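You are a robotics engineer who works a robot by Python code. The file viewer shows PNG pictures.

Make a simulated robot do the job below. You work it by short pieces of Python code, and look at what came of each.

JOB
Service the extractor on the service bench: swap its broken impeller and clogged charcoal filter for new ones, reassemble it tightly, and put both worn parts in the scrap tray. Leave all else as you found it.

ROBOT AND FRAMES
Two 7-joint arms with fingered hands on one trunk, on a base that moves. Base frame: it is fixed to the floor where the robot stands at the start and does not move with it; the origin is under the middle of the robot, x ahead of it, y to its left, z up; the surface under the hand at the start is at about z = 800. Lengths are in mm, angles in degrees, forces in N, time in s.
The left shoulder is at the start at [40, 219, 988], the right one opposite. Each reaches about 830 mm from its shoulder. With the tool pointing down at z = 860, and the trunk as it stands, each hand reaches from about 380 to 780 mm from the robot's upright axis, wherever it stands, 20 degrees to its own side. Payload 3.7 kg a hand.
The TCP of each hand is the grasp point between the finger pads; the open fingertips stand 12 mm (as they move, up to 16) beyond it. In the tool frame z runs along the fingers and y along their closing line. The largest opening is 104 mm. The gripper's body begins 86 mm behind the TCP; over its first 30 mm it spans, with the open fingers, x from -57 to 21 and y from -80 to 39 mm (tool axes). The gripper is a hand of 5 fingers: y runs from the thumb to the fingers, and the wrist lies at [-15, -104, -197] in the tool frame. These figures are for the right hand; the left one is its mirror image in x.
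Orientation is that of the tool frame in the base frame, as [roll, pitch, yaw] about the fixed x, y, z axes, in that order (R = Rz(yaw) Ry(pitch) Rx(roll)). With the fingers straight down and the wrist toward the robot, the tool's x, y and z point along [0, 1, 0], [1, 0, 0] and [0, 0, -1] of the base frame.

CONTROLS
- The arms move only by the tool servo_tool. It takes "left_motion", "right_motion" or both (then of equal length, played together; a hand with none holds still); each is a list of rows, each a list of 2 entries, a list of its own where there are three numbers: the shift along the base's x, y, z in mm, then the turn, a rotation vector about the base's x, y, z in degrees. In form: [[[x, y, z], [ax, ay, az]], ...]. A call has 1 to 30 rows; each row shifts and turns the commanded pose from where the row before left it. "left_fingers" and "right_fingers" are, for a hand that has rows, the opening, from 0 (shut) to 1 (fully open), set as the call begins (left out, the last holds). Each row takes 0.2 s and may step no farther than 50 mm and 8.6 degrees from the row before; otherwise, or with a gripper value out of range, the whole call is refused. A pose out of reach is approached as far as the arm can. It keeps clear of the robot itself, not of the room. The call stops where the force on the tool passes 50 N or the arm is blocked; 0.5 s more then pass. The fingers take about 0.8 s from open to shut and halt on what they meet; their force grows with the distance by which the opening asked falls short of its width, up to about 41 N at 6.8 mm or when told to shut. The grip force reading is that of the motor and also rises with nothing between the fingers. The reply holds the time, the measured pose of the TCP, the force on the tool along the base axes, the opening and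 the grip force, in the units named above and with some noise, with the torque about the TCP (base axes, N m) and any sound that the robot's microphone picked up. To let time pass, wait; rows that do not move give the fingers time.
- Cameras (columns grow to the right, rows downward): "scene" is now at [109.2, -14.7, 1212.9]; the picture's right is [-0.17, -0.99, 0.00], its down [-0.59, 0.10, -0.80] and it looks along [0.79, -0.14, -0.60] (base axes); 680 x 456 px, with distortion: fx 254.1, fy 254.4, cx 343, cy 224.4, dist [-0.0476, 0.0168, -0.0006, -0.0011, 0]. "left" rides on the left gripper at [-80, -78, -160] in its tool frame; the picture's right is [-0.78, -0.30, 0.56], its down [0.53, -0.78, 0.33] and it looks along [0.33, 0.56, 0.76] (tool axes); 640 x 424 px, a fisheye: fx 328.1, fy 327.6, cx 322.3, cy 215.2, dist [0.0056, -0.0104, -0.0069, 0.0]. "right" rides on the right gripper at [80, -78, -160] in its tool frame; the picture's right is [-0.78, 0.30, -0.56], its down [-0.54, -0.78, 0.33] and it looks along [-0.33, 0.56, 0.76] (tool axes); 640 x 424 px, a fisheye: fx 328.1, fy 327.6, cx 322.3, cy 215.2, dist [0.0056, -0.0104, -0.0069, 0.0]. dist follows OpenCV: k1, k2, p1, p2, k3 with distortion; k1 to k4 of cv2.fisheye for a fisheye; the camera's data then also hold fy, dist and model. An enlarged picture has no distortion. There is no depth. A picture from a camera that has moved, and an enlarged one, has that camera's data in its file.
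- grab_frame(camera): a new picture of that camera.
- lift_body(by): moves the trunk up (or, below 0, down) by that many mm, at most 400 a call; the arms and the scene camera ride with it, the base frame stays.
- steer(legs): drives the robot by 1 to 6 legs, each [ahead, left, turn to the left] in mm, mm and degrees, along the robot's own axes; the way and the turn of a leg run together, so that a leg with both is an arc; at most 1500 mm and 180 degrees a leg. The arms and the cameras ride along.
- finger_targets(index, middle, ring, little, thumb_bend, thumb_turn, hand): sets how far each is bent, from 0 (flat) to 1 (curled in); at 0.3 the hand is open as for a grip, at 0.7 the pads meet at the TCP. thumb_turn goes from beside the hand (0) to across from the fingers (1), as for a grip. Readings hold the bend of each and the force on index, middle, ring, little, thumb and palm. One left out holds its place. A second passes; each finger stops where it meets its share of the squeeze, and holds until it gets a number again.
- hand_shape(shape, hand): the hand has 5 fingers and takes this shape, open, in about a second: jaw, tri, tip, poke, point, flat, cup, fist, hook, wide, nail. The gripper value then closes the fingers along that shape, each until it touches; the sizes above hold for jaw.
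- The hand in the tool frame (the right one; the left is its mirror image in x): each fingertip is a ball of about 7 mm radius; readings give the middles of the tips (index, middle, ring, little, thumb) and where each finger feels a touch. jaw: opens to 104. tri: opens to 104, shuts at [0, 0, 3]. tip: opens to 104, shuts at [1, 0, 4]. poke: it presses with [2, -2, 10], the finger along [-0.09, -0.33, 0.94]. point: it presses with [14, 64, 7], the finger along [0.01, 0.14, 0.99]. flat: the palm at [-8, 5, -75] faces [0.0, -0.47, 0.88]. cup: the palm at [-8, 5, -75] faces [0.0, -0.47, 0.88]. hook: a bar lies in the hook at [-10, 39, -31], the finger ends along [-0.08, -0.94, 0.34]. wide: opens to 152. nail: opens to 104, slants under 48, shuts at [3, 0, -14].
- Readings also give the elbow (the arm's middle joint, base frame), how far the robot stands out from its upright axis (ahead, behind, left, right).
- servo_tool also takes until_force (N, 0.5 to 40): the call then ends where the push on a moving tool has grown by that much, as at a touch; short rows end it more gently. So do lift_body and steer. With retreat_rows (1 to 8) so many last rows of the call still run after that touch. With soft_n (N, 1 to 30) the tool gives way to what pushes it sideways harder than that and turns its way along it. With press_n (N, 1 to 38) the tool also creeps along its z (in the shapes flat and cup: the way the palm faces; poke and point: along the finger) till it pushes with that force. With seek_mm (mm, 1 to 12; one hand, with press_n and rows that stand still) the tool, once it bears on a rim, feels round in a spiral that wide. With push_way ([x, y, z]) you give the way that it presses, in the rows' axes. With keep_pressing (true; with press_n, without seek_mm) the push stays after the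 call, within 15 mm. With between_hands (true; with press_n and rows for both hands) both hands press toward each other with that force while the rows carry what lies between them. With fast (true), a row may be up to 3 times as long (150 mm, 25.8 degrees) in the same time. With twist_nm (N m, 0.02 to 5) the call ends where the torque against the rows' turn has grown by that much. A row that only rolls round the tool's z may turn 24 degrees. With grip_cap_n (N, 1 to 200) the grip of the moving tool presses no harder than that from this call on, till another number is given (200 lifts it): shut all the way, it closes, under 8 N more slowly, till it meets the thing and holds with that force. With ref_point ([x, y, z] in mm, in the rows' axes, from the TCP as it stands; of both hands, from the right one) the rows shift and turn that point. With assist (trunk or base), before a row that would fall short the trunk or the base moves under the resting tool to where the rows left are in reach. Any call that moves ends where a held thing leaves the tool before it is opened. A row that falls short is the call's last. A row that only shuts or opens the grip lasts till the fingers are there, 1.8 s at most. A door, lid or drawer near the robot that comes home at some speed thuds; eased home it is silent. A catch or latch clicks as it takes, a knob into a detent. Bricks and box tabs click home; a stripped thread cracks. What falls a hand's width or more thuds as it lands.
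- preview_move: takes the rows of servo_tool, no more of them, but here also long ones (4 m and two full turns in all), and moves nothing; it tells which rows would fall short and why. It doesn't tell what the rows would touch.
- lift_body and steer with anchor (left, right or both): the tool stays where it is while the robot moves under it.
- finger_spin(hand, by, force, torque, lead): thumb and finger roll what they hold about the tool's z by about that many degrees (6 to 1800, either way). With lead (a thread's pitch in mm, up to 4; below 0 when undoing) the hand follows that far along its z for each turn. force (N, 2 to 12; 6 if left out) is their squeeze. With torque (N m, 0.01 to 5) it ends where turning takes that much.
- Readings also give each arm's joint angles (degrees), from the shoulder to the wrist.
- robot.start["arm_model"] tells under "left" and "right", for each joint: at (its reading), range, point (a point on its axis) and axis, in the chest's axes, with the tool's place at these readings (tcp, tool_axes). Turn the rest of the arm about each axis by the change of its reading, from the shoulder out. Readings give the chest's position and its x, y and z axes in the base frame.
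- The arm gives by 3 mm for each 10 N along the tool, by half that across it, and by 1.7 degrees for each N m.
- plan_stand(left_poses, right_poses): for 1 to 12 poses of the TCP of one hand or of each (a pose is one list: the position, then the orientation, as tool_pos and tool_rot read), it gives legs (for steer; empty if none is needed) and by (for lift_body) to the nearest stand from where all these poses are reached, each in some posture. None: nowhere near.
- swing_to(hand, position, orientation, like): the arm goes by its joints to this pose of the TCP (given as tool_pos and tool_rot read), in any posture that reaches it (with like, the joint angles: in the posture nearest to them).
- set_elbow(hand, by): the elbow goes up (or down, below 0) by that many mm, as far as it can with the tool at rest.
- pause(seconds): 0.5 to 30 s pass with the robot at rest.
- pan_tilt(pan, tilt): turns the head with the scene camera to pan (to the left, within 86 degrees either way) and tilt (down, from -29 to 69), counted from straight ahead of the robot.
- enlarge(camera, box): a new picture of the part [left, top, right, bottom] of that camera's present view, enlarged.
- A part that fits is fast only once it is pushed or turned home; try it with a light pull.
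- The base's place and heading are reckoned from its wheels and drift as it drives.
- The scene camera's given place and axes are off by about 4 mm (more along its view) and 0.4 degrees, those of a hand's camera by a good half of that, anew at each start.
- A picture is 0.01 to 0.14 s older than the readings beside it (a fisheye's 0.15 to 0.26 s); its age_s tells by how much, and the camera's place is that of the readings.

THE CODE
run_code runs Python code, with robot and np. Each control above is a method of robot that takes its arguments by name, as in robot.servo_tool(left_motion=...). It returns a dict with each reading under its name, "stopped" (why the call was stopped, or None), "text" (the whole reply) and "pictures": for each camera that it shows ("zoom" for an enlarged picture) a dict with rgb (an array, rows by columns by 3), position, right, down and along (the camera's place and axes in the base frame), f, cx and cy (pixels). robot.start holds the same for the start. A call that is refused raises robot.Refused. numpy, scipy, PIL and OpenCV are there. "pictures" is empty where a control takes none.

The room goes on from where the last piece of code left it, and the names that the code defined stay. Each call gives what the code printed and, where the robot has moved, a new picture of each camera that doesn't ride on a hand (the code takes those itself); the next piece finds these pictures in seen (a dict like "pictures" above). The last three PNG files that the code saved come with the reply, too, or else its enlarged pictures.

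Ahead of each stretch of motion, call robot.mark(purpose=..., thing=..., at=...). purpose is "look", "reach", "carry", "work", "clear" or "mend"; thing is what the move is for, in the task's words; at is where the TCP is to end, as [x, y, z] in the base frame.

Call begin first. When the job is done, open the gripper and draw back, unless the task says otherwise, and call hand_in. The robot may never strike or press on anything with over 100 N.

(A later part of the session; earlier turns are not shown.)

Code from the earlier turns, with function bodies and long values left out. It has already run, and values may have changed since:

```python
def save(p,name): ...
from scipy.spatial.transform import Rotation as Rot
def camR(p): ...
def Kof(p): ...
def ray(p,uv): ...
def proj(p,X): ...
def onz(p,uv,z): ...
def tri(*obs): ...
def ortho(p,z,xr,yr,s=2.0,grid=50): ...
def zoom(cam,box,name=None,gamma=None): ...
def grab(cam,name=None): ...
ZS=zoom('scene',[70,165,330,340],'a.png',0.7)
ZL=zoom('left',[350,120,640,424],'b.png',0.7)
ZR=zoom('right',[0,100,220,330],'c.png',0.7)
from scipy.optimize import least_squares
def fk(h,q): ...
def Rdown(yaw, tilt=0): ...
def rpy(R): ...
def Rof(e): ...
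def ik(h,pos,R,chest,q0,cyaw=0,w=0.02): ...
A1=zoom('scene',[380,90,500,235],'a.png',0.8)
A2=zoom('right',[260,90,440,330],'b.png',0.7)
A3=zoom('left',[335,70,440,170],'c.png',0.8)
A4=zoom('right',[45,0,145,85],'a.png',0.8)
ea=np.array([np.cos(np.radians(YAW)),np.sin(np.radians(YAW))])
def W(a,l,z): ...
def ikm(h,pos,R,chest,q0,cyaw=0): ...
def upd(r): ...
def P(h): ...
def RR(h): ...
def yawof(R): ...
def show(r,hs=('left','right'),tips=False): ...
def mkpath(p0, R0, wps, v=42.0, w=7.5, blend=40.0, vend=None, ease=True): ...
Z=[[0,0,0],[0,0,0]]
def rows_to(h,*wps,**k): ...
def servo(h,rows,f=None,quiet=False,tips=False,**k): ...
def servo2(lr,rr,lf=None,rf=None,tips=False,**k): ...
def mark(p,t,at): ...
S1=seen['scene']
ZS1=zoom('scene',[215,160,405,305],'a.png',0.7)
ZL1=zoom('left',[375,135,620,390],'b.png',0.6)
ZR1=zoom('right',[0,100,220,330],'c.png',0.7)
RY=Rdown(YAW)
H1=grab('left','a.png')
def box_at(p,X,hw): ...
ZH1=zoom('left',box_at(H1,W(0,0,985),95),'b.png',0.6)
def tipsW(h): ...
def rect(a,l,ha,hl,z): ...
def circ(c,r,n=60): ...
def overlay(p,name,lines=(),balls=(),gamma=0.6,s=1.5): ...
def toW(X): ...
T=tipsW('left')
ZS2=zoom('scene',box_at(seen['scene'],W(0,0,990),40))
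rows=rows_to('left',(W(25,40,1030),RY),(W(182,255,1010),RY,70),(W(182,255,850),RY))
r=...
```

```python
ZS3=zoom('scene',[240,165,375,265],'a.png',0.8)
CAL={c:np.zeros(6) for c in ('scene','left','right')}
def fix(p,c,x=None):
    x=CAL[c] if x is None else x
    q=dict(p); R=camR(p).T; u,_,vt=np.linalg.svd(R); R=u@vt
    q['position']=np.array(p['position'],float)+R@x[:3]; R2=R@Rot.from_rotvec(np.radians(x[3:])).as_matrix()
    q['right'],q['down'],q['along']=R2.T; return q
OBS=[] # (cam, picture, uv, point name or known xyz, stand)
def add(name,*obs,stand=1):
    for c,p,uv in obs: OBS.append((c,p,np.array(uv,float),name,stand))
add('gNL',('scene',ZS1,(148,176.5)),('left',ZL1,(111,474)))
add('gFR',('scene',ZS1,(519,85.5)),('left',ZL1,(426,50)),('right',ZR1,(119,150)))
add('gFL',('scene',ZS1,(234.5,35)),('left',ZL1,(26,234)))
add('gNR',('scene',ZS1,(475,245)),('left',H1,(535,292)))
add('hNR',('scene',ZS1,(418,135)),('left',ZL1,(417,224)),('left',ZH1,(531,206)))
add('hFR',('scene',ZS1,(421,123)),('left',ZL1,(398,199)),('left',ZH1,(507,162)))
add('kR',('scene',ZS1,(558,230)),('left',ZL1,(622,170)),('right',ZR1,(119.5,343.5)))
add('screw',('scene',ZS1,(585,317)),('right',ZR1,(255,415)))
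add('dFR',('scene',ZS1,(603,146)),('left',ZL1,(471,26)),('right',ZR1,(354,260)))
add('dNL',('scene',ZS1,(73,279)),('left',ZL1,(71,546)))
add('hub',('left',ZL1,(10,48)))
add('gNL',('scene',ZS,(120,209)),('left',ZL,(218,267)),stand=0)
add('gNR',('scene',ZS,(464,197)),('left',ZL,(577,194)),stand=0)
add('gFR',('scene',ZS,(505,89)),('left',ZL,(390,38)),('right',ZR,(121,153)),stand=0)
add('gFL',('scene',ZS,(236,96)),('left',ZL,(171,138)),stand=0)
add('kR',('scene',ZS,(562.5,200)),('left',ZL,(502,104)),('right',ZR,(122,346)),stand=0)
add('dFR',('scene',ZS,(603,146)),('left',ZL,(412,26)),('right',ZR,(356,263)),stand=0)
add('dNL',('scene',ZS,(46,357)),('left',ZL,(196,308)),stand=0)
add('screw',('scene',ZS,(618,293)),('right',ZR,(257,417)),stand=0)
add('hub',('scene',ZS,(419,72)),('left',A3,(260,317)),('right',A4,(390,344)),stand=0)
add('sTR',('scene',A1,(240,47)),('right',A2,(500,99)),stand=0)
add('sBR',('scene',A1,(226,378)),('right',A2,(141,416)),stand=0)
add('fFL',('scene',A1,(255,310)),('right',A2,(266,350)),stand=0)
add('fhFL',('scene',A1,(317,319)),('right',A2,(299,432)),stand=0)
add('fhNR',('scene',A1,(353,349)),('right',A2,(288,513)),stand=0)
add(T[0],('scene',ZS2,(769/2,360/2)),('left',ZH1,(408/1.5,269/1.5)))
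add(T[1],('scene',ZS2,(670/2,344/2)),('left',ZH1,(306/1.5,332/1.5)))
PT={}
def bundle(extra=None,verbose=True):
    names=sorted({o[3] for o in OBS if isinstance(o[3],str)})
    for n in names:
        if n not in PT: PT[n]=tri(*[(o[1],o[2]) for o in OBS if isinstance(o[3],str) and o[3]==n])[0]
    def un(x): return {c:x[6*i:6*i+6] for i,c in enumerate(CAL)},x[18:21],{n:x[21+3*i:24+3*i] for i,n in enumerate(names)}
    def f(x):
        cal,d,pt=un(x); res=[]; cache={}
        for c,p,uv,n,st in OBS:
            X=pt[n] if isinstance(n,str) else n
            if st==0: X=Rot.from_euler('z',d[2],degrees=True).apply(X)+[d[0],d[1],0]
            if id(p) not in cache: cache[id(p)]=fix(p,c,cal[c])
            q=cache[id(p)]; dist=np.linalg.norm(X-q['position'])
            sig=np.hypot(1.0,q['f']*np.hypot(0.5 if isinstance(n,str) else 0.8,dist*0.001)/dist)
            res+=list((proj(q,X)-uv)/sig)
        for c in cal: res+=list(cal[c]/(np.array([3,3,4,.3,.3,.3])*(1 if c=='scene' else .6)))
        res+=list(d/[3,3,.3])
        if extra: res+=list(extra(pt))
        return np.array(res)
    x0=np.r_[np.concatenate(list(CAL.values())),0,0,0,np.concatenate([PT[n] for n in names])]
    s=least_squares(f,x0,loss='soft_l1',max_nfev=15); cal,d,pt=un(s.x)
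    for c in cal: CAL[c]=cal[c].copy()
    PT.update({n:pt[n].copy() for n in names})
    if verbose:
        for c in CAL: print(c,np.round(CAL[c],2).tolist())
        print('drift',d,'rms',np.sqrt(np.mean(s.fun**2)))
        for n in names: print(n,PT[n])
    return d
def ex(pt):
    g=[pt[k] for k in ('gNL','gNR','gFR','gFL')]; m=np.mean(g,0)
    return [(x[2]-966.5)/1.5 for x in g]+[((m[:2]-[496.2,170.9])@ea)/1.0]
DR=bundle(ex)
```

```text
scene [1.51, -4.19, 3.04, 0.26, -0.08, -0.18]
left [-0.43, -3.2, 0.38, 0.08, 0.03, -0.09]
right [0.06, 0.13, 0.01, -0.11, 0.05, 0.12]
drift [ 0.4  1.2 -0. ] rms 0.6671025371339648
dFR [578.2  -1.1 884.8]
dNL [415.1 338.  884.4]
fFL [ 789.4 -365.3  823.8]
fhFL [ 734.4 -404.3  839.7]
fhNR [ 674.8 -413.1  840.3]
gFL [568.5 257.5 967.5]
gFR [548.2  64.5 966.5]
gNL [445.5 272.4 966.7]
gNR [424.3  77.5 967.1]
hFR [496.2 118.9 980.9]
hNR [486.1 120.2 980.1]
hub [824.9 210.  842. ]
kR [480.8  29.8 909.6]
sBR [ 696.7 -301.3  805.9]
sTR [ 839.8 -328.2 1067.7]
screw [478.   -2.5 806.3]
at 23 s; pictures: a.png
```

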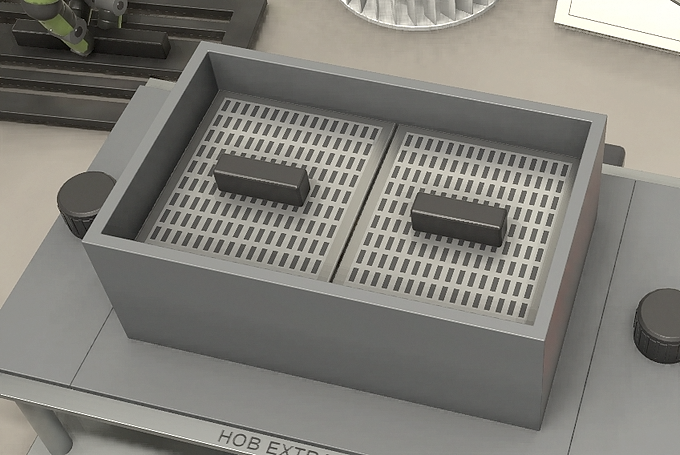

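```python
YAW=-6.3; C=np.array([496.6,168.2]); ea=np.array([np.cos(np.radians(YAW)),np.sin(np.radians(YAW))]); el=np.array([-ea[1],ea[0]]); RY=Rdown(YAW)
def ona(p,uv,a=0):
    d=ray(p,uv); o=np.array(p['position'],float); t=(a-(o[:2]-C)@ea)/(d[:2]@ea); return toW(o+d*t)
q=fix(ZS3,'scene')
print('L handle top', ona(q,(215,171),-5.5),ona(q,(300,184),-5.5),ona(q,(223,155),5.5),ona(q,(306,168),5.5),'base',ona(q,(302,206),-5.5))
print('R handle top', ona(q,(412,209),-5.5),ona(q,(503,225),-5.5),ona(q,(418,193),5.5),ona(q,(507,208),5.5),'base',ona(q,(502,247),-5.5))
for uv in [(82,240),(545,340),(607,114),(201,41),(101,233),(535,325),(592,122),(208,52)]: print('rim',toW(onz(q,uv,963)))
for uv in [(128,337),(541,430)]: print('foot',ona(q,uv,-60))
for uv in [(219,90),(395,124),(399,125),(580,161)]: print('gf',toW(onz(q,uv,943)))
print('knobL',toW(onz(q,(86,191),909.6)),'knobR',toW(PT['kR']))
```

```text
L handle top [ -5.5  63.3 952. ] [ -5.5  23.9 954.9] [  5.5  64.6 950.1] [  5.5  25.5 952.6] base [ -5.5  25.2 939.7]
R handle top [ -5.5 -25.8 953.2] [ -5.5 -65.4 954.7] [  5.5 -25.  950.7] [  5.5 -64.3 952.5] base [ -5.5 -64.9 939.6]
rim [-61.4  94.8 963. ]
rim [-61.6 -96.  963. ]
rim [ 59.5 -95.7 963. ]
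rim [ 58.5  94.8 963. ]
rim [-56.2  89.  963. ]
rim [-55.9 -90.8 963. ]
rim [ 53.2 -90.3 963. ]
rim [ 52.5  88.8 963. ]
foot [-60.   96.5 888.8]
foot [-60.  -96.2 889.5]
gf [ 48.8  86.1 943. ]
gf [ 48.5  -0.5 943. ]
gf [ 48.4  -2.5 943. ]
gf [ 47.5 -87.3 943. ]
knobL [  0.  140.6 909.6] knobR [  -0.5 -139.3  909.6]
at 23 s; pictures: none, as the robot has not moved
```

```python
mark('clear','extractor grille',P('left')+[0,0,30])
r=servo('left',[[[0,0,-1],[0,0,0]],Z,Z],f=0.22,tips=True)
PK={'grille':(P('left'),RR('left'))}
mark('reach','left grease filter',W(0.5,45,951.5))
rows=rows_to('left',(P('left')+[0,0,60],RY,25),(W(120,200,1020),RY,70),(W(0.5,45,1020),RY,35),(W(0.5,45,975),RY))
r=servo('left',rows,f=0.24,tips=True)
H2=grab('left','a.png'); ZH2=zoom('left',box_at(H2,W(0,45,955),95))
T=tipsW('left')
overlay(fix(ZH2,'left'),'b.png',[rect(0.5,45,5,20,952.5),rect(0.5,45,5,20,938.5),rect(0,0,54,90,963)],[(T[i],7) for i in (0,1,4)])
```

```text
t 23.6 stopped: None
  left [704.7 404.4 825.4] [-179.8    0.3   83.6] F [ 0.3 -0.8  0.1] M [0.0, 0.01, -0.01] open 24.2 grip 0.1 [0.0, 0.0, 0.0, 0.0, 0.0, 0.1] q [ 62.  52. -63.  75.  63. -53.  16.]
   tips [[-7.4, 19.1, 4.2], [10.1, 18.3, 2.4], [24.8, -7.1, -59.1], [36.4, -8.1, -65.1], [-0.2, -18.2, 1.3]]
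  + left_mean force [0.47, 0.1, 0.0]
  + right_mean force [0.3, -0.56, 0.23]
  + left joints allow a turn about the tool's z of [60.0, -110.0]
t 26.6 stopped: None
  left [501.1 212.7 974.1] [179.8  -0.3  83.6] F [-0.2  0.6 -0.3] M [0.0, 0.03, -0.02] open 25.1 grip 0.0 [0.0, 0.0, 0.0, 0.0, 0.0, 0.0] q [ 75.  52. -63. 134.  58. -95.  67.]
   tips [[-8.0, 19.5, 4.2], [8.7, 19.0, 4.2], [25.1, -7.7, -55.5], [36.4, -7.2, -62.4], [-0.3, -20.5, 3.4]]
  + left joints allow a turn about the tool's z of [230.0, -130.0]
at 27 s; pictures: scene, a.png, b.png
```

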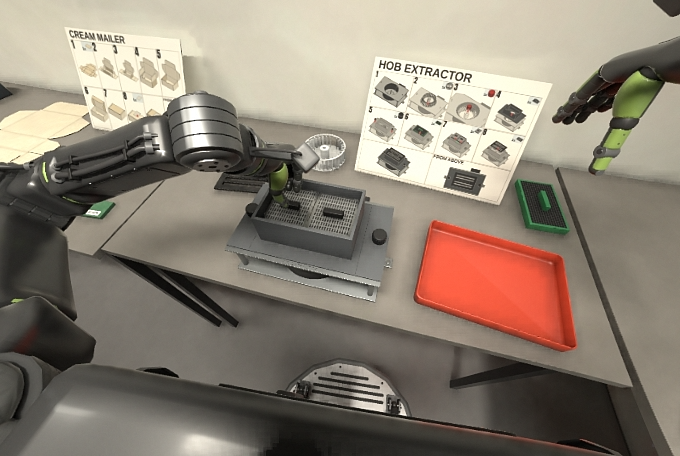

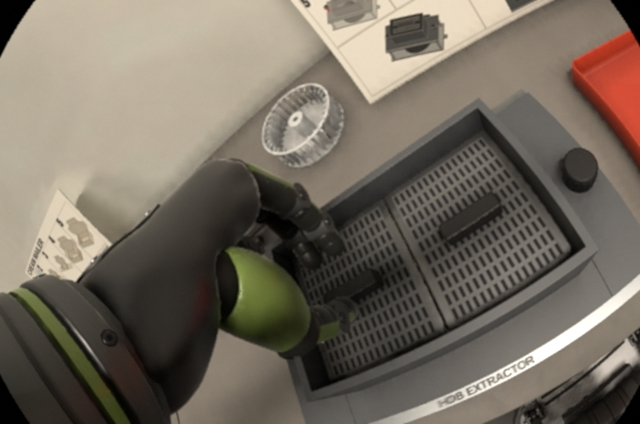

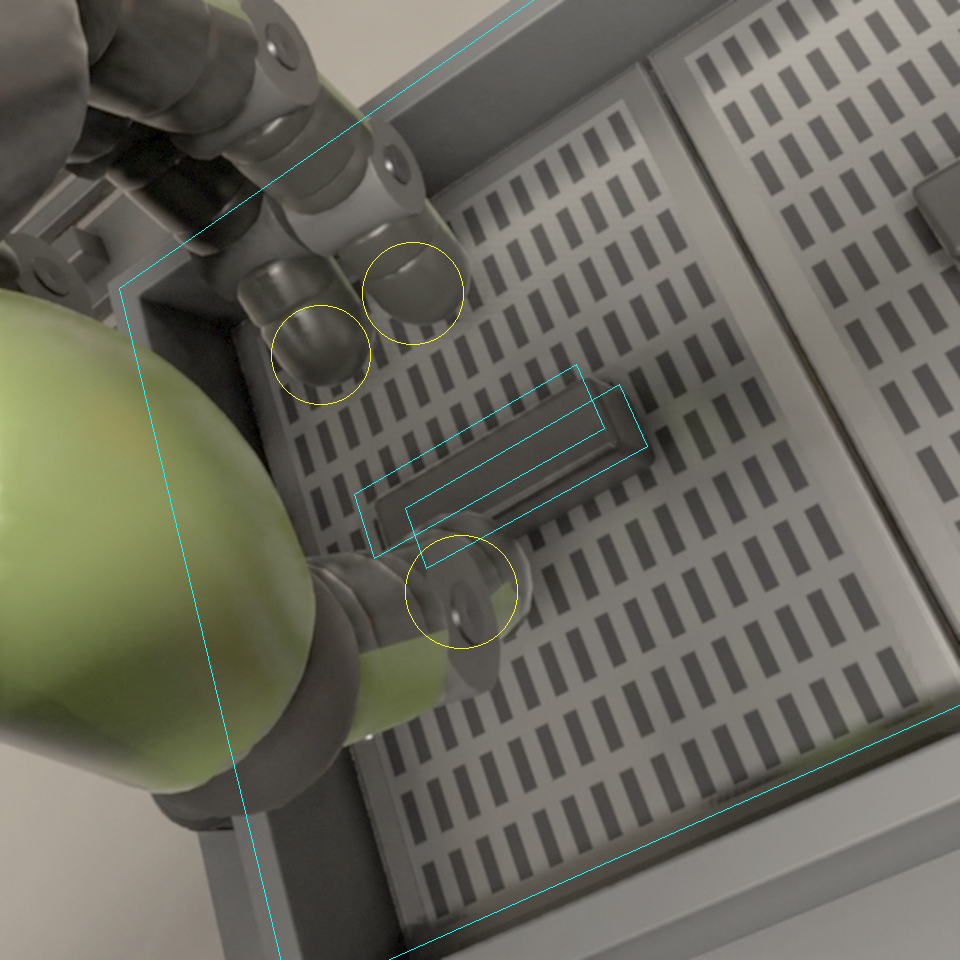

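```python
ZH2b=zoom('left',[380,80,620,320],'a.png',0.6)
print(ZH2['position'],ZH2b['position'],H2['position'])
add('LhNR',('scene',ZS3,(300,184)),('left',ZH2,(614/1.5,445/1.5)))
add('LhFR',('scene',ZS3,(306,168)),('left',ZH2,(589/1.5,381/1.5)))
add('LhFL',('scene',ZS3,(223,155)),('left',ZH2,(371/1.5,508/1.5)))
add('rimFLi',('scene',ZS3,(208,52)),('left',ZH2,(141/1.5,299/1.5)))
add('gfmid',('scene',ZS3,(397,124)),('left',ZH2,(647/1.5,62/1.5)))
add(T[0],('left',ZH2,(415/1.5,274/1.5)))
add(T[1],('left',ZH2,(320/1.5,338/1.5)))
```

```text
[ 415.   140.3 1133.3] [ 415.   140.3 1133.3] [ 415.   140.3 1133.3]
at 27 s; pictures: a.png
```

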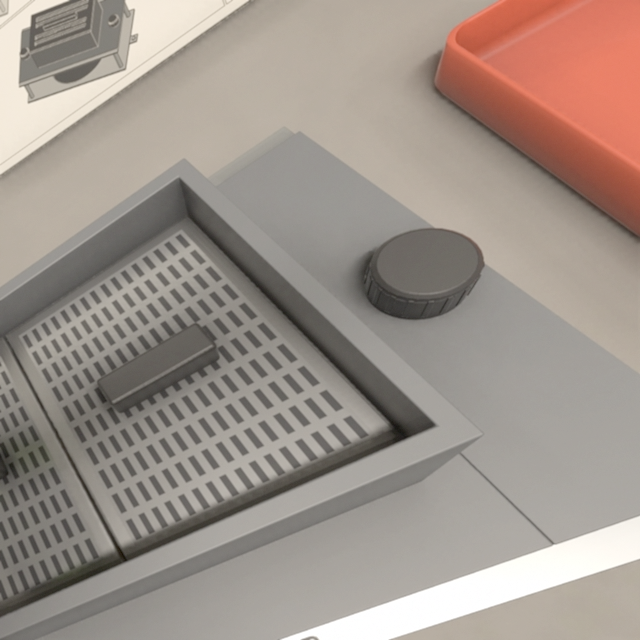

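```python
add('rimFR',('scene',ZS3,(607,114)),('left',ZH2b,(184,158)))
add('rimNR',('scene',ZS3,(545,340)),('left',ZH2b,(483,435)))
add('rimFRi',('scene',ZS3,(592,122)),('left',ZH2b,(179,178)))
add('rimNRi',('scene',ZS3,(535,325)),('left',ZH2b,(437,425)))
add('RhNR',('scene',ZS3,(503,225)),('left',ZH2b,(214,346)))
add('RhNL',('scene',ZS3,(412,209)),('left',ZH2b,(112,403)))
add('RhFR',('scene',ZS3,(507,208)),('left',ZH2b,(196,324)))
add('kR',('left',ZH2b,(427,261)))
add('dFR',('left',ZH2b,(284,127)))
DR=bundle(ex,verbose=False)
for c in CAL: print(c,np.round(CAL[c],2).tolist())
for n in PT: print(n,toW(PT[n]))
```

```text
scene [0.71, -2.32, 3.43, 0.27, -0.09, -0.04]
left [-0.47, -3.55, 0.69, -0.06, -0.03, 0.01]
right [-0.28, 0.83, 0.82, -0.12, -0.05, 0.17]
dFR [  99.2 -158.9  882.8]
dNL [-100.1  160.9  883.2]
fFL [ 348.9 -498.1  821.6]
fhFL [ 298.5 -543.   837.3]
fhNR [ 240.3 -558.4  837.8]
gFL [ 61.6  97.4 966.4]
gFR [ 62.3 -96.9 965.1]
gNL [-62.5  98.8 965.6]
gNR [-62.6 -97.6 966.5]
hFR [  5.2 -48.6 979.9]
hNR [ -5.  -48.4 978.7]
hub [321.6  78.4 840.6]
kR [  -1.2 -138.8  908.1]
sBR [ 249.7 -444.5  803.7]
sTR [ 395.5 -456.2 1065.6]
screw [  -0.6 -171.   804.3]
LhFL [  3.7  64.9 949.6]
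LhFR [  2.3  24.7 953.1]
LhNR [ -7.8  24.3 954.4]
RhFR [  4.7 -63.3 948.9]
RhNL [ -6.3 -25.2 950.8]
RhNR [ -5.1 -63.5 948.6]
gfmid [ 51.9   0.5 935.3]
rimFLi [ 51.3  88.4 961.3]
rimFR [ 60.7 -95.2 957.5]
rimFRi [ 55.2 -89.6 956.4]
rimNR [-61.4 -94.8 958.3]
rimNRi [-55.4 -89.6 958.1]
at 27 s; pictures: none, as the robot has not moved
```

```python
mark('reach','left grease filter',W(-1,45,951))
r=servo('left',rows_to('left',(W(-1,45,958),RY),v=15))
r=servo('left',[[[0,0,-2],[0,0,0]]]*7,until_force=2,tips=True)
print(toW(P('left')))
```

```text
t 27.4 stopped: None
  left [502.3 212.7 957.9] [-179.8    0.5   83.6] F [ 0.4 -0.7  0.6] M [-0.02, 0.0, 0.06] open 25.1 grip 0.0 [0.1, 0.0, 0.0, 0.0, 0.1, 0.0] q [ 73.  53. -64. 134.  56. -93.  68.]
  + left joints allow a turn about the tool's z of [230.0, -100.0]
t 29.1 stopped: stopped in row 6 (left hand): the force on the tool changed by as much as was asked; the commanded pose now lies on the row's line, as far along as the tool got
  left [502.2 212.3 950.7] [-179.6    0.4   83.6] F [-0.4  1.1  0.9] M [-0.01, -0.01, -0.04] open 25.2 grip 0.0 [0.1, 0.0, 0.0, 0.0, 0.3, 0.0] q [ 72.  53. -65. 135.  55. -92.  68.]
   tips [[-8.0, 19.5, 4.2], [8.7, 19.0, 4.2], [25.1, -7.7, -55.5], [36.4, -7.2, -62.4], [-0.3, -20.5, 3.4]]
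  + left joints allow a turn about the tool's z of [230.0, -100.0]
  + stopped in row 6 (left hand) the force on the tool changed by as much as was asked; the commanded pose now lies on the row's line, as far along as the tool got
[  0.7  44.4 950.7]
at 29 s; pictures: scene
```

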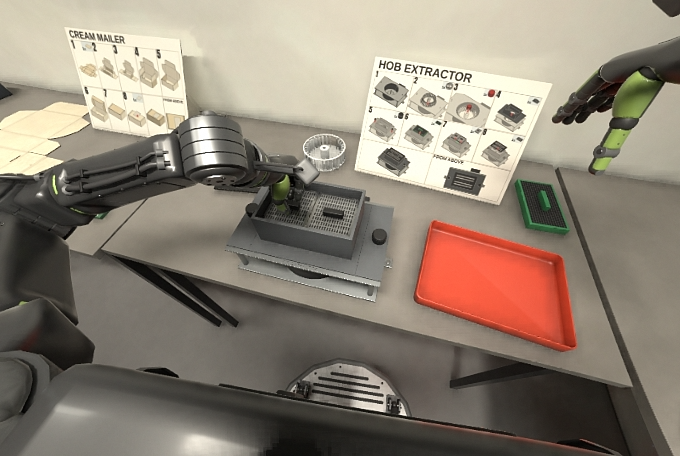

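```python
mark('work','left grease filter',P('left')+[0,0,1.5])
r=servo('left',[[[0,0,1.5],[0,0,0]],Z,Z,Z],f=0.0,grip_cap_n=14,tips=True)
G_gfL=(P('left'),RR('left')); print(toW(P('left')))
HgfL0=zoom('left',[240,180,480,420],'a.png',0.6)
mark('carry','left grease filter',W(170,425,818))
r=servo('left',[[[0,0,d],[0,0,0]] for d in (2,4,7,10,12,12)],tips=True)
HgfL1=zoom('left',[240,180,480,420],'b.png',0.6)
zoom('scene',[230,150,375,265],'c.png',0.8);
```

```text
t 30.4 stopped: None
  left [501.1 211.3 950.2] [-179.6    0.4   83.5] F [ 0.4  0.2 -0.2] M [-0.02, -0.01, -0.01] open 8.5 grip 14.0 [6.2, 3.9, 0.0, 0.0, 10.2, 0.0] q [ 72.  53. -64. 135.  55. -92.  68.]
   tips [[-8.9, 10.0, 4.8], [8.6, 10.5, 2.9], [25.8, -7.3, -59.5], [36.3, -8.1, -64.3], [0.1, -9.5, 2.2]]
  + left_mean force [0.21, -0.09, 0.29]
  + left_touch [[-8.9, 5.6, 3.2], [8.7, 5.8, 3.2], None, None, [0.3, -6.5, 1.4]]
  + right_mean force [-0.18, 0.0, -0.13]
  + left joints allow a turn about the tool's z of [230.0, -100.0]
[ -0.3  43.3 950.2]
t 32.2 stopped: None
  left [500.2 211.1 997.9] [-179.7    0.3   83.6] F [-0.2  0.  -0.4] M [-0.01, 0.03, 0.0] open 7.3 grip 13.6 [7.0, 5.5, 0.0, 0.0, 12.2, 0.1] q [ 78.  51. -60. 133.  63. -97.  67.]
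   tips [[-8.3, 8.3, 3.8], [8.6, 10.5, 2.9], [24.5, -5.7, -66.6], [37.4, -6.1, -70.2], [0.1, -9.5, 2.2]]
  + left_touch [[-8.4, 4.0, 3.9], [8.9, 5.6, 2.6], None, None, [0.4, -5.8, 2.0]]
  + left joints allow a turn about the tool's z of [230.0, -130.0]
at 32 s; pictures: scene, a.png, b.png, c.png
```

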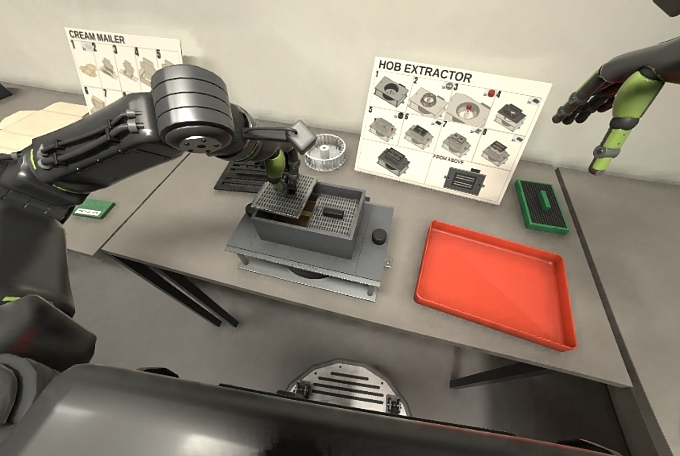

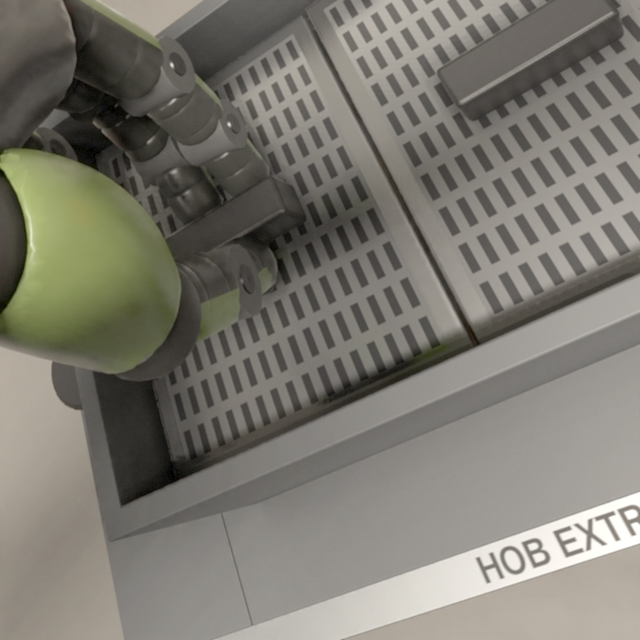

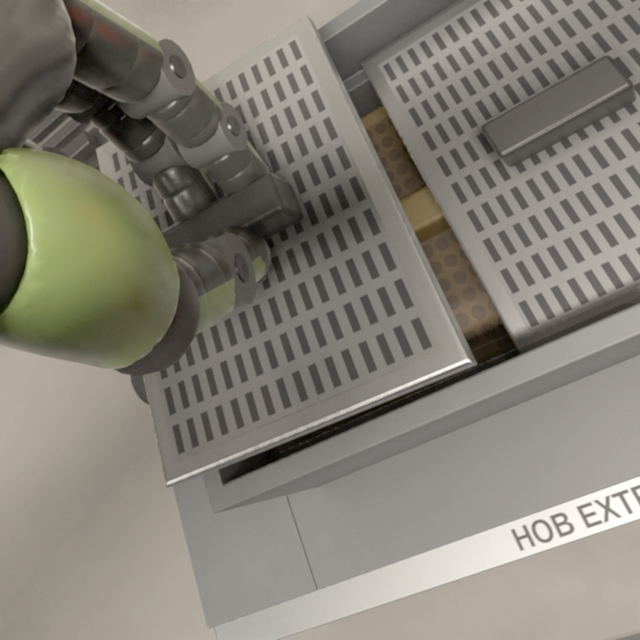

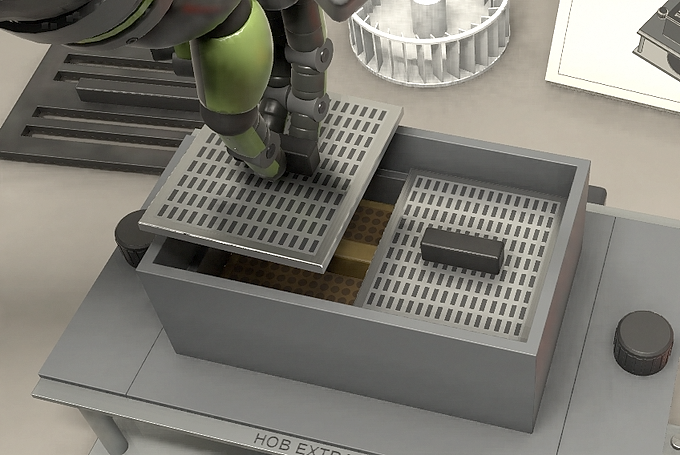

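```python
mark('carry','left grease filter',W(165,418,818))
r=upd(robot.hand_shape(shape='tri',hand='right'))
RYp=Rdown(YAW+0)
lr=rows_to('left',(W(15,90,1012),None),(W(165,418,960),RYp,80),(W(165,418,836),RYp))
rr=[Z]*3+rows_to('right',(W(0,-70,1050),RY,50),(W(0,-45,975),RY))
print(len(lr),len(rr))
n=max(len(lr),len(rr))
print(robot.preview_move(left_motion=lr+[Z]*(n-len(lr)),right_motion=rr+[Z]*(n-len(rr)))['text'])
```

```text
15 15
every row is in reach
left fingertips at the last pose, as now bent (base frame): [[716.0, 558.0, 833.0], [718.0, 574.0, 834.0], [705.0, 592.0, 903.0], [706.0, 604.0, 907.0], [698.0, 568.0, 835.0]]
right fingertips at the last pose, as now bent (base frame): [[548.0, 126.0, 973.0], [547.0, 108.0, 972.0], [480.0, 99.0, 1028.0], [476.0, 88.0, 1032.0], [431.0, 130.0, 974.0]]
at 33 s; pictures: scene
```

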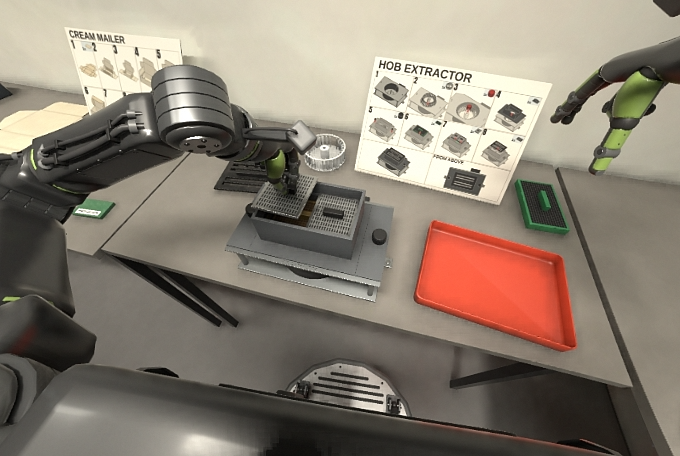

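```python
r=servo2(lr,rr,rf=0.24)
if not r['stopped']:
    r=servo('left',[[[0,0,-3],[0,0,0]]]*9,until_force=3,tips=True)
T=tipsW('right')
H3=grab('right'); ZH3=zoom('right',box_at(H3,W(0,-45,955),95))
overlay(fix(ZH3,'right'),'b.png',[rect(0,-45,5,20,952.5),rect(0,-45,5,20,938.5),rect(0,0,55,90,961)],[(T[i],7) for i in (0,1,4)])
grab('left','a.png');
```

```text
t 37.2 stopped: None
  left [707.4 567.9 834.1] [179.9  -0.1  83.5] F [ 0.   0.8 -0.7] M [-0.02, 0.05, -0.01] open 6.9 grip 14.0 [7.5, 4.8, 0.1, 0.0, 12.1, 0.0] q [ 64.  52. -54.  45.  82. -54. -23.]
  right [489.6 124.2 976.1] [-179.9    0.    83.7] F [-0.2  0.4  0.5] M [-0.04, -0.01, 0.01] open 23.9 grip 0.0 [0.0, 0.1, 0.1, 0.1, 0.1, 0.1] q [ 106.    4.  -95.  110. -111.   95.  -68.]
  + left_touch [[-7.8, 5.2, 2.2], [8.6, 5.4, 2.9], None, None, [-0.3, -5.6, 3.1]]
  + left joints allow a turn about the tool's z of [10.0, -100.0]
  + right joints allow a turn about the tool's z of [310.0, -80.0]
t 39.3 stopped: stopped in row 8 (left hand): the force on the tool changed by as much as was asked; the commanded pose now lies on the row's line, as far along as the tool got
  left [706.9 567.1 819.6] [179.9  -0.1  83.5] F [-0.2  0.6  1.1] M [0.01, 0.04, -0.02] open 6.9 grip 13.5 [7.6, 5.2, 0.0, 0.1, 12.3, 0.0] q [ 63.  51. -54.  43.  83. -52. -25.]
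   tips [[-8.0, 8.4, 2.8], [8.6, 10.5, 2.9], [24.5, -5.7, -66.6], [37.4, -6.1, -70.2], [0.1, -11.0, 2.9]]
  + left_touch [[-8.0, 4.7, 3.8], [9.2, 5.7, 3.1], None, None, [-0.6, -5.7, 3.3]]
  + left joints allow a turn about the tool's z of [10.0, -100.0]
  + stopped in row 8 (left hand) the force on the tool changed by as much as was asked; the commanded pose now lies on the row's line, as far along as the tool got
at 39 s; pictures: scene, b.png, a.png
```

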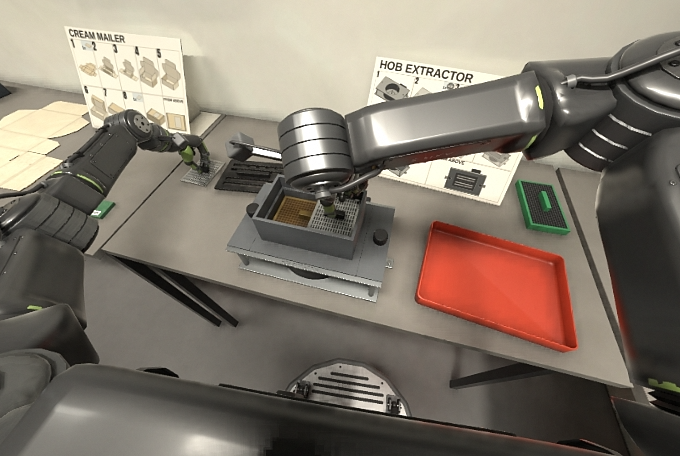

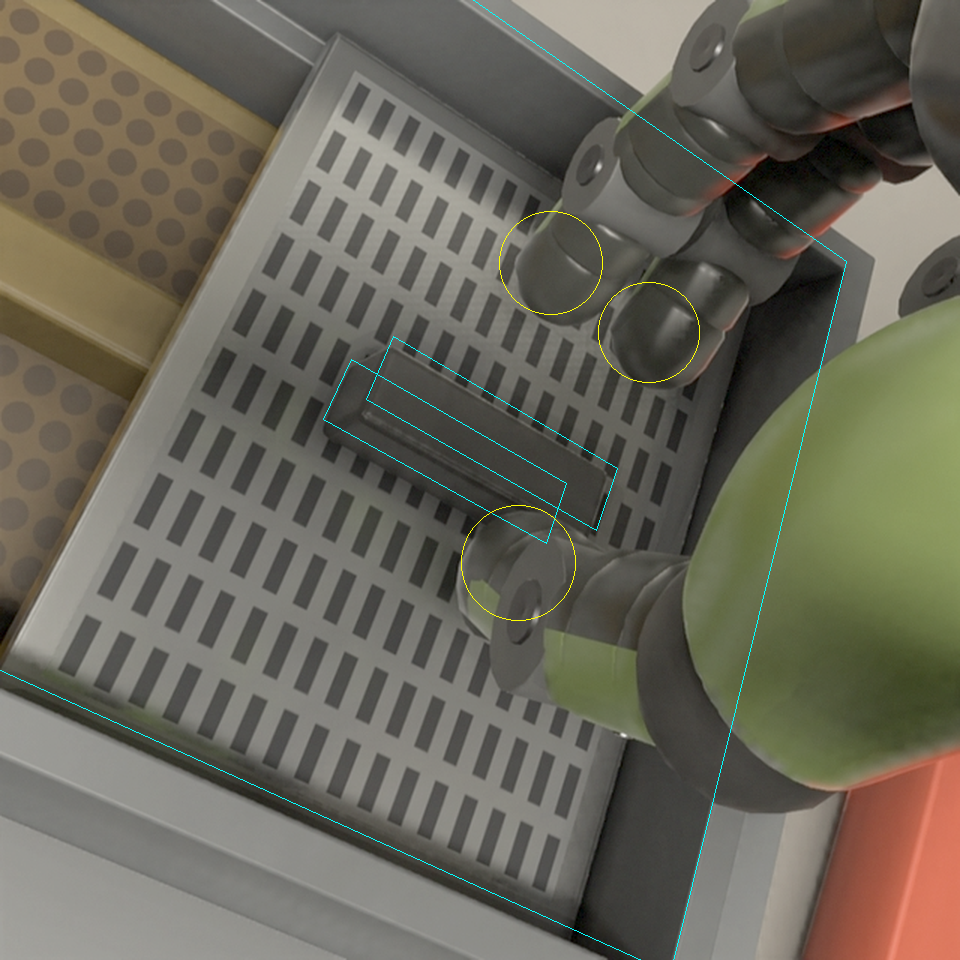

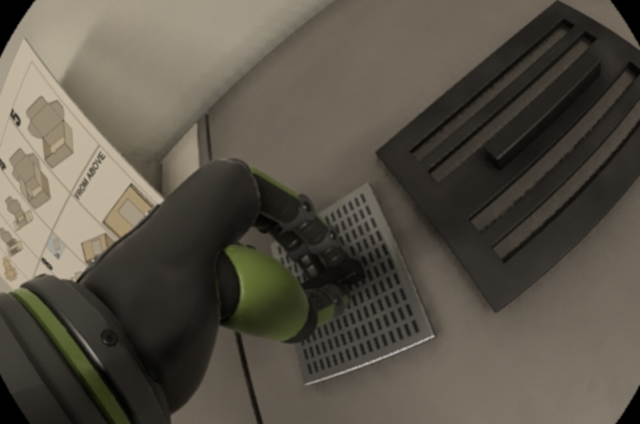

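```python
PK['gfL']=(P('left'),RR('left'))
mark('clear','left grease filter',W(110,340,930))
r=servo('left',[Z,Z],f=0.24,quiet=True)
mark('reach','right grease filter',W(-0.5,-45,951.5))
lr=rows_to('left',(P('left')+[0,0,60],RY,30),(W(110,340,930),RY))
rr=rows_to('right',(W(-0.5,-45,952),RY),v=7)
r=servo2(lr,rr)
mark('work','right grease filter',P('right'))
r=servo('right',[Z,Z,Z],f=0.0,grip_cap_n=14,tips=True)
G_gfR=(P('right'),RR('right')); print(toW(P('right')))
HgfR0=zoom('right',[160,180,400,420],'a.png',0.6)
if r['right_opening']>5:
    mark('carry','right grease filter',[675,-50,820])
    r=servo('right',[[[0,0,d],[0,0,0]] for d in (2,4,7,10,12,12)],tips=True)
    HgfR1=zoom('right',[160,180,400,420],'b.png',0.6)
```

```text
t 43.2 stopped: None
  left [641.6 496.  929.2] [179.8  -0.3  84.1] F [ 0.  -0.6  0.8] M [0.07, -0.01, -0.04] open 25.9 grip 0.1 [0.0, 0.1, 0.0, 0.0, 0.0, 0.0] q [ 63.  68. -53.  85.  75. -64.   7.]
  right [491.4 123.4 952. ] [-179.9    0.    83.7] F [-0.6 -0.3  0.5] M [0.0, -0.01, 0.04] open 23.9 grip 0.1 [0.1, 0.0, 0.0, 0.1, 0.1, 0.0] q [ 103.    4.  -97.  110. -114.   94.  -67.]
  + left joints allow a turn about the tool's z of [70.0, -150.0]
  + right joints allow a turn about the tool's z of [310.0, -80.0]
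t 44.7 stopped: None
  right [491.5 123.3 952. ] [-179.9    0.    83.6] F [ 0.4 -0.5 -0.5] M [-0.02, -0.03, -0.01] open 6.0 grip 13.8 [5.5, 5.2, 0.0, 0.0, 10.8, 0.0] q [ 103.    4.  -97.  110. -114.   94.  -67.]
   tips [[9.5, 7.3, 3.2], [-8.2, 8.4, 2.9], [-25.1, -7.3, -60.9], [-35.8, -7.9, -66.8], [-0.6, -8.6, 2.4]]
  + left_mean force [-0.05, -0.05, 0.05]
  + right_mean force [-0.02, -0.27, 0.13]
  + right_touch [[8.6, 5.1, 3.0], [-6.3, 5.0, 5.4], None, None, [0.1, -6.7, 2.3]]
  + right joints allow a turn about the tool's z of [310.0, -80.0]
[ -0.1 -45.2 952. ]
t 46.3 stopped: None
  right [491.1 121.5 998.7] [180.   -0.1  83.7] F [ 0.3  0.9 -0.8] M [-0.04, -0.02, 0.03] open 5.9 grip 14.1 [5.3, 5.3, 0.0, 0.0, 10.7, 0.1] q [ 108.    5.  -92.  109. -108.   96.  -70.]
   tips [[8.6, 7.8, 4.1], [-8.2, 8.4, 2.9], [-26.3, -3.1, -65.7], [-36.2, -4.7, -70.0], [-0.6, -8.6, 2.4]]
  + right_touch [[9.3, 5.0, 2.8], [-8.1, 4.2, 3.3], None, None, [0.3, -7.3, 1.8]]
  + right joints allow a turn about the tool's z of [320.0, -80.0]
at 46 s; pictures: scene, a.png, b.png
```

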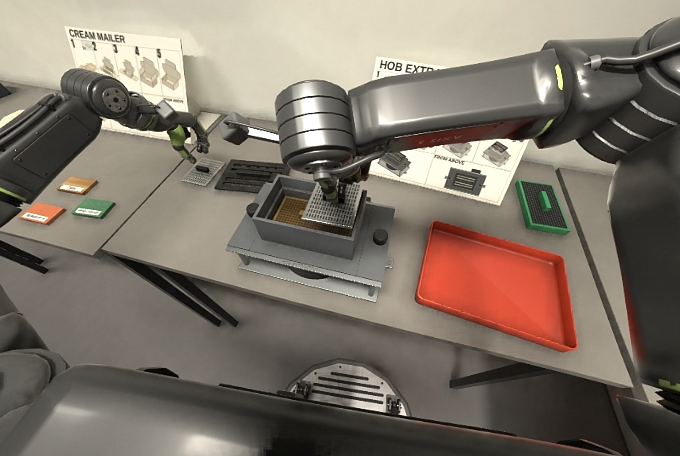

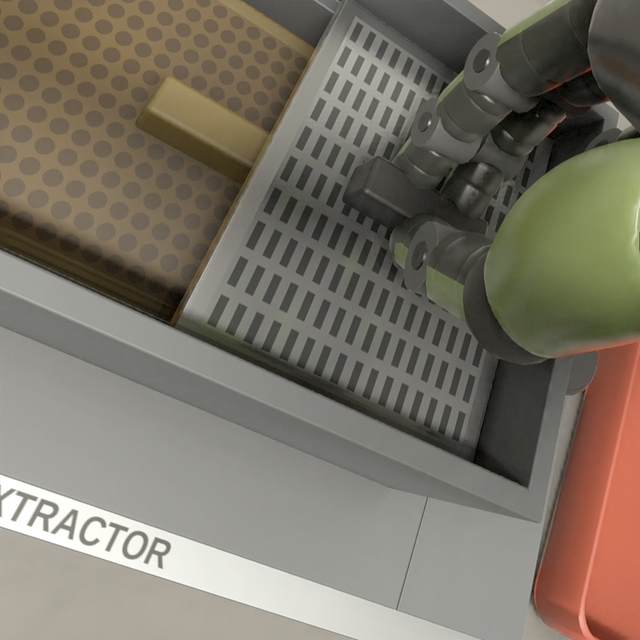

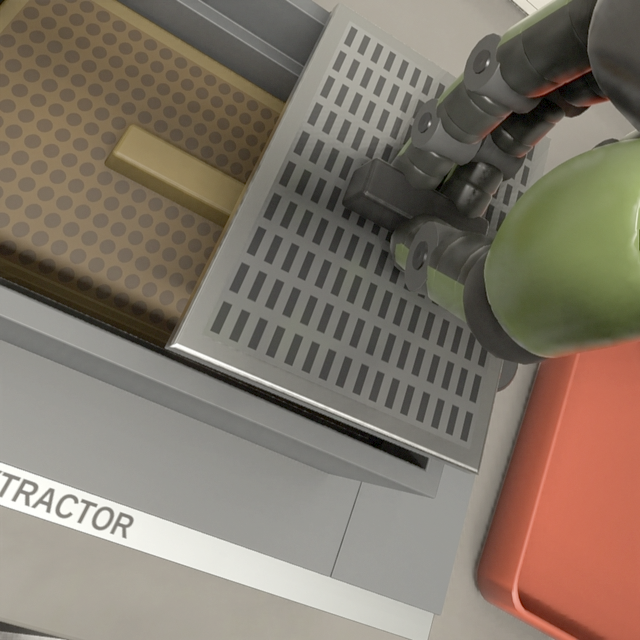

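```python
q=fix(S1,'scene'); print([onz(q,uv,z) for uv,z in [((432,221),830),((562,257),830),((577,344),830),((415,294),830),((499,204),803),((355,170),803)]])
mark('carry','right grease filter',[662,-78,820])
rows=rows_to('right',(W(15,-85,1008),RY),([662,-78,975],RY,80),([662,-78,832],RY))
print(robot.preview_move(right_motion=rows)['text'])
r=servo('right',rows)
if not r['stopped']:
    r=servo('right',[[[0,0,-3],[0,0,0]]]*8,until_force=3,tips=True)
grab('right','a.png')
ZS4=zoom('scene',[240,165,375,265],'b.png',0.7)
```

```text
[array([ 588.9, -101.8,  830. ]), array([ 525.8, -392.2,  830. ]), array([ 336.7, -352.5,  830. ]), array([395.2, -55.4, 830. ]), array([ 696.5, -300.9,  803. ]), array([776. , 108.7, 803. ])]
every row is in reach
right fingertips at the last pose, as now bent (base frame): [[670.0, -69.0, 828.0], [668.0, -86.0, 829.0], [654.0, -102.0, 898.0], [652.0, -113.0, 902.0], [652.0, -76.0, 830.0]]
t 49.1 stopped: None
  right [662.1 -76.9 832.4] [180.    0.   83.6] F [ 0.2 -0.9 -0.2] M [-0.02, 0.01, 0.0] open 5.9 grip 14.2 [5.3, 5.4, 0.1, 0.1, 10.8, 0.1] q [  88.   33. -105.   94. -132.   64.  -97.]
  + right_touch [[9.0, 5.1, 2.7], [-8.5, 5.0, 3.9], None, None, [-0.4, -7.2, 1.8]]
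  + right joints allow a turn about the tool's z of [110.0, -40.0]
t 50.8 stopped: stopped in row 6 (right hand): the force on the tool changed by as much as was asked; the commanded pose now lies on the row's line, as far along as the tool got
  right [662.9 -76.7 820.2] [-180.     0.1   83.7] F [-0.4  0.4 -0.1] M [0.01, -0.11, -0.01] open 5.6 grip 13.4 [5.8, 5.5, 0.1, 0.1, 11.4, 0.0] q [  86.   32. -105.   93. -133.   64.  -97.]
   tips [[8.5, 6.8, 2.7], [-8.2, 8.4, 2.9], [-26.3, -3.1, -65.7], [-36.2, -4.7, -70.0], [-0.5, -10.0, 2.1]]
  + right_touch [[7.8, 4.7, 2.9], [-7.4, 5.7, 5.4], None, None, [0.2, -7.5, 2.4]]
  + right joints allow a turn about the tool's z of [110.0, -40.0]
  + stopped in row 6 (right hand) the force on the tool changed by as much as was asked; the commanded pose now lies on the row's line, as far along as the tool got
at 51 s; pictures: scene, a.png, b.png
```

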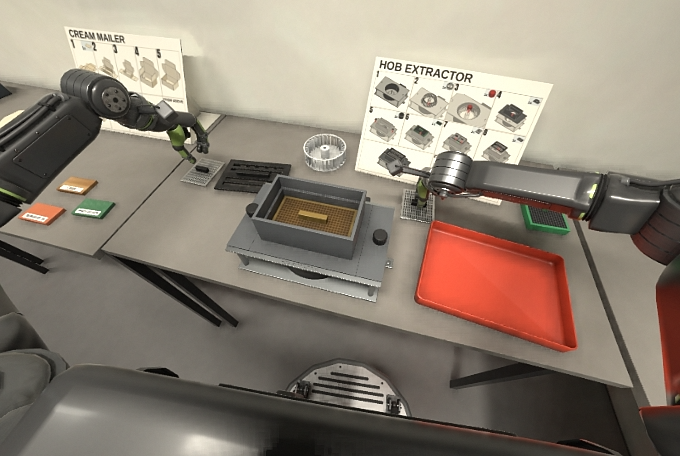

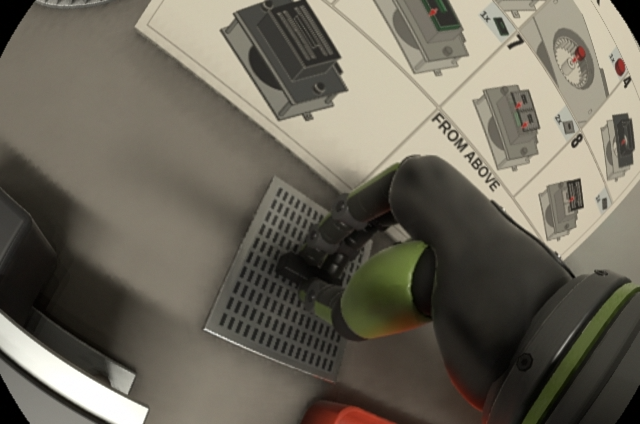

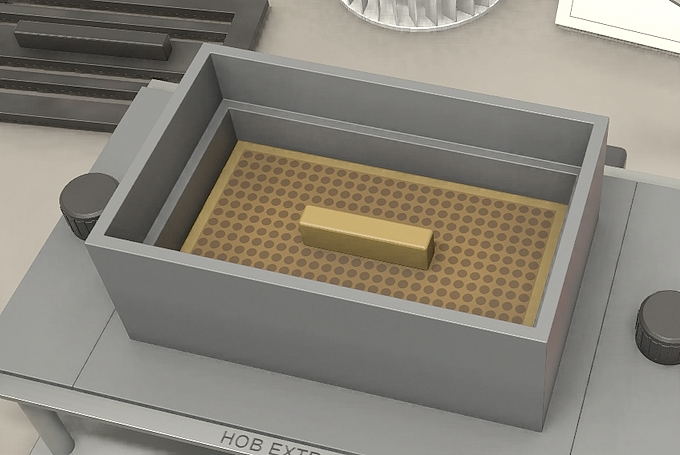

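```python
q=fix(ZS4,'scene')
print('handle top', ona(q,(300,221),-5),ona(q,(429,246),-5),ona(q,(307,205),5),ona(q,(434,228),5),'base',ona(q,(428,270),-5))
for uv in [(85,241),(547,342),(609,116),(203,42)]: print('rim',toW(onz(q,uv,961)))
for uv in [(239,141),(569,205)]: print('filter',toW(onz(q,uv,908)))
PK['gfR']=(P('right'),RR('right'))
mark('clear','right grease filter',P('right')+[0,0,60])
r=servo('right',[Z,Z],f=0.24,quiet=True)
mark('reach','clogged charcoal filter',W(0,0,921))
rows=rows_to('right',(P('right')+[-5,0,170],RY,70),(W(0,0,1005),RY,40),(W(0,0,950),RY))
r=servo('right',rows,tips=True)
T=tipsW('right')
H4=grab('right'); ZH4=zoom('right',box_at(H4,W(0,0,930),105))
overlay(fix(ZH4,'right'),'b.png',[rect(0,0,5,30,923),rect(0,0,5,30,908),rect(0,0,55,90,961)],[(T[i],7) for i in (0,1,4)])
```

```text
handle top [ -5.   30.4 925.6] [ -5.  -29.9 926.5] [  5.   30.8 924.9] [  5.  -29.2 926.8] base [ -5.  -28.4 908.2]
rim [-61.7  96.1 961. ]
rim [-62.8 -95.2 961. ]
rim [ 58.5 -95.2 961. ]
rim [ 58.5  96.1 961. ]
filter [ 48.   84.4 908. ]
filter [ 48.2 -82.1 908. ]
t 55.5 stopped: None
  right [495.5 167.5 947.5] [180.   -0.1  83.6] F [0.5 0.  0.1] M [-0.04, 0.01, -0.03] open 27.6 grip 0.1 [0.0, 0.1, 0.0, 0.1, 0.0, 0.0] q [ 100.   -4.  -96.  101. -116.   95.  -69.]
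   tips [[8.9, 20.1, 4.0], [-8.6, 19.2, 2.9], [-25.1, -6.6, -56.5], [-36.4, -7.8, -61.5], [-0.1, -20.6, 2.1]]
  + right joints allow a turn about the tool's z of [70.0, -80.0]
at 55 s; pictures: scene, b.png
```

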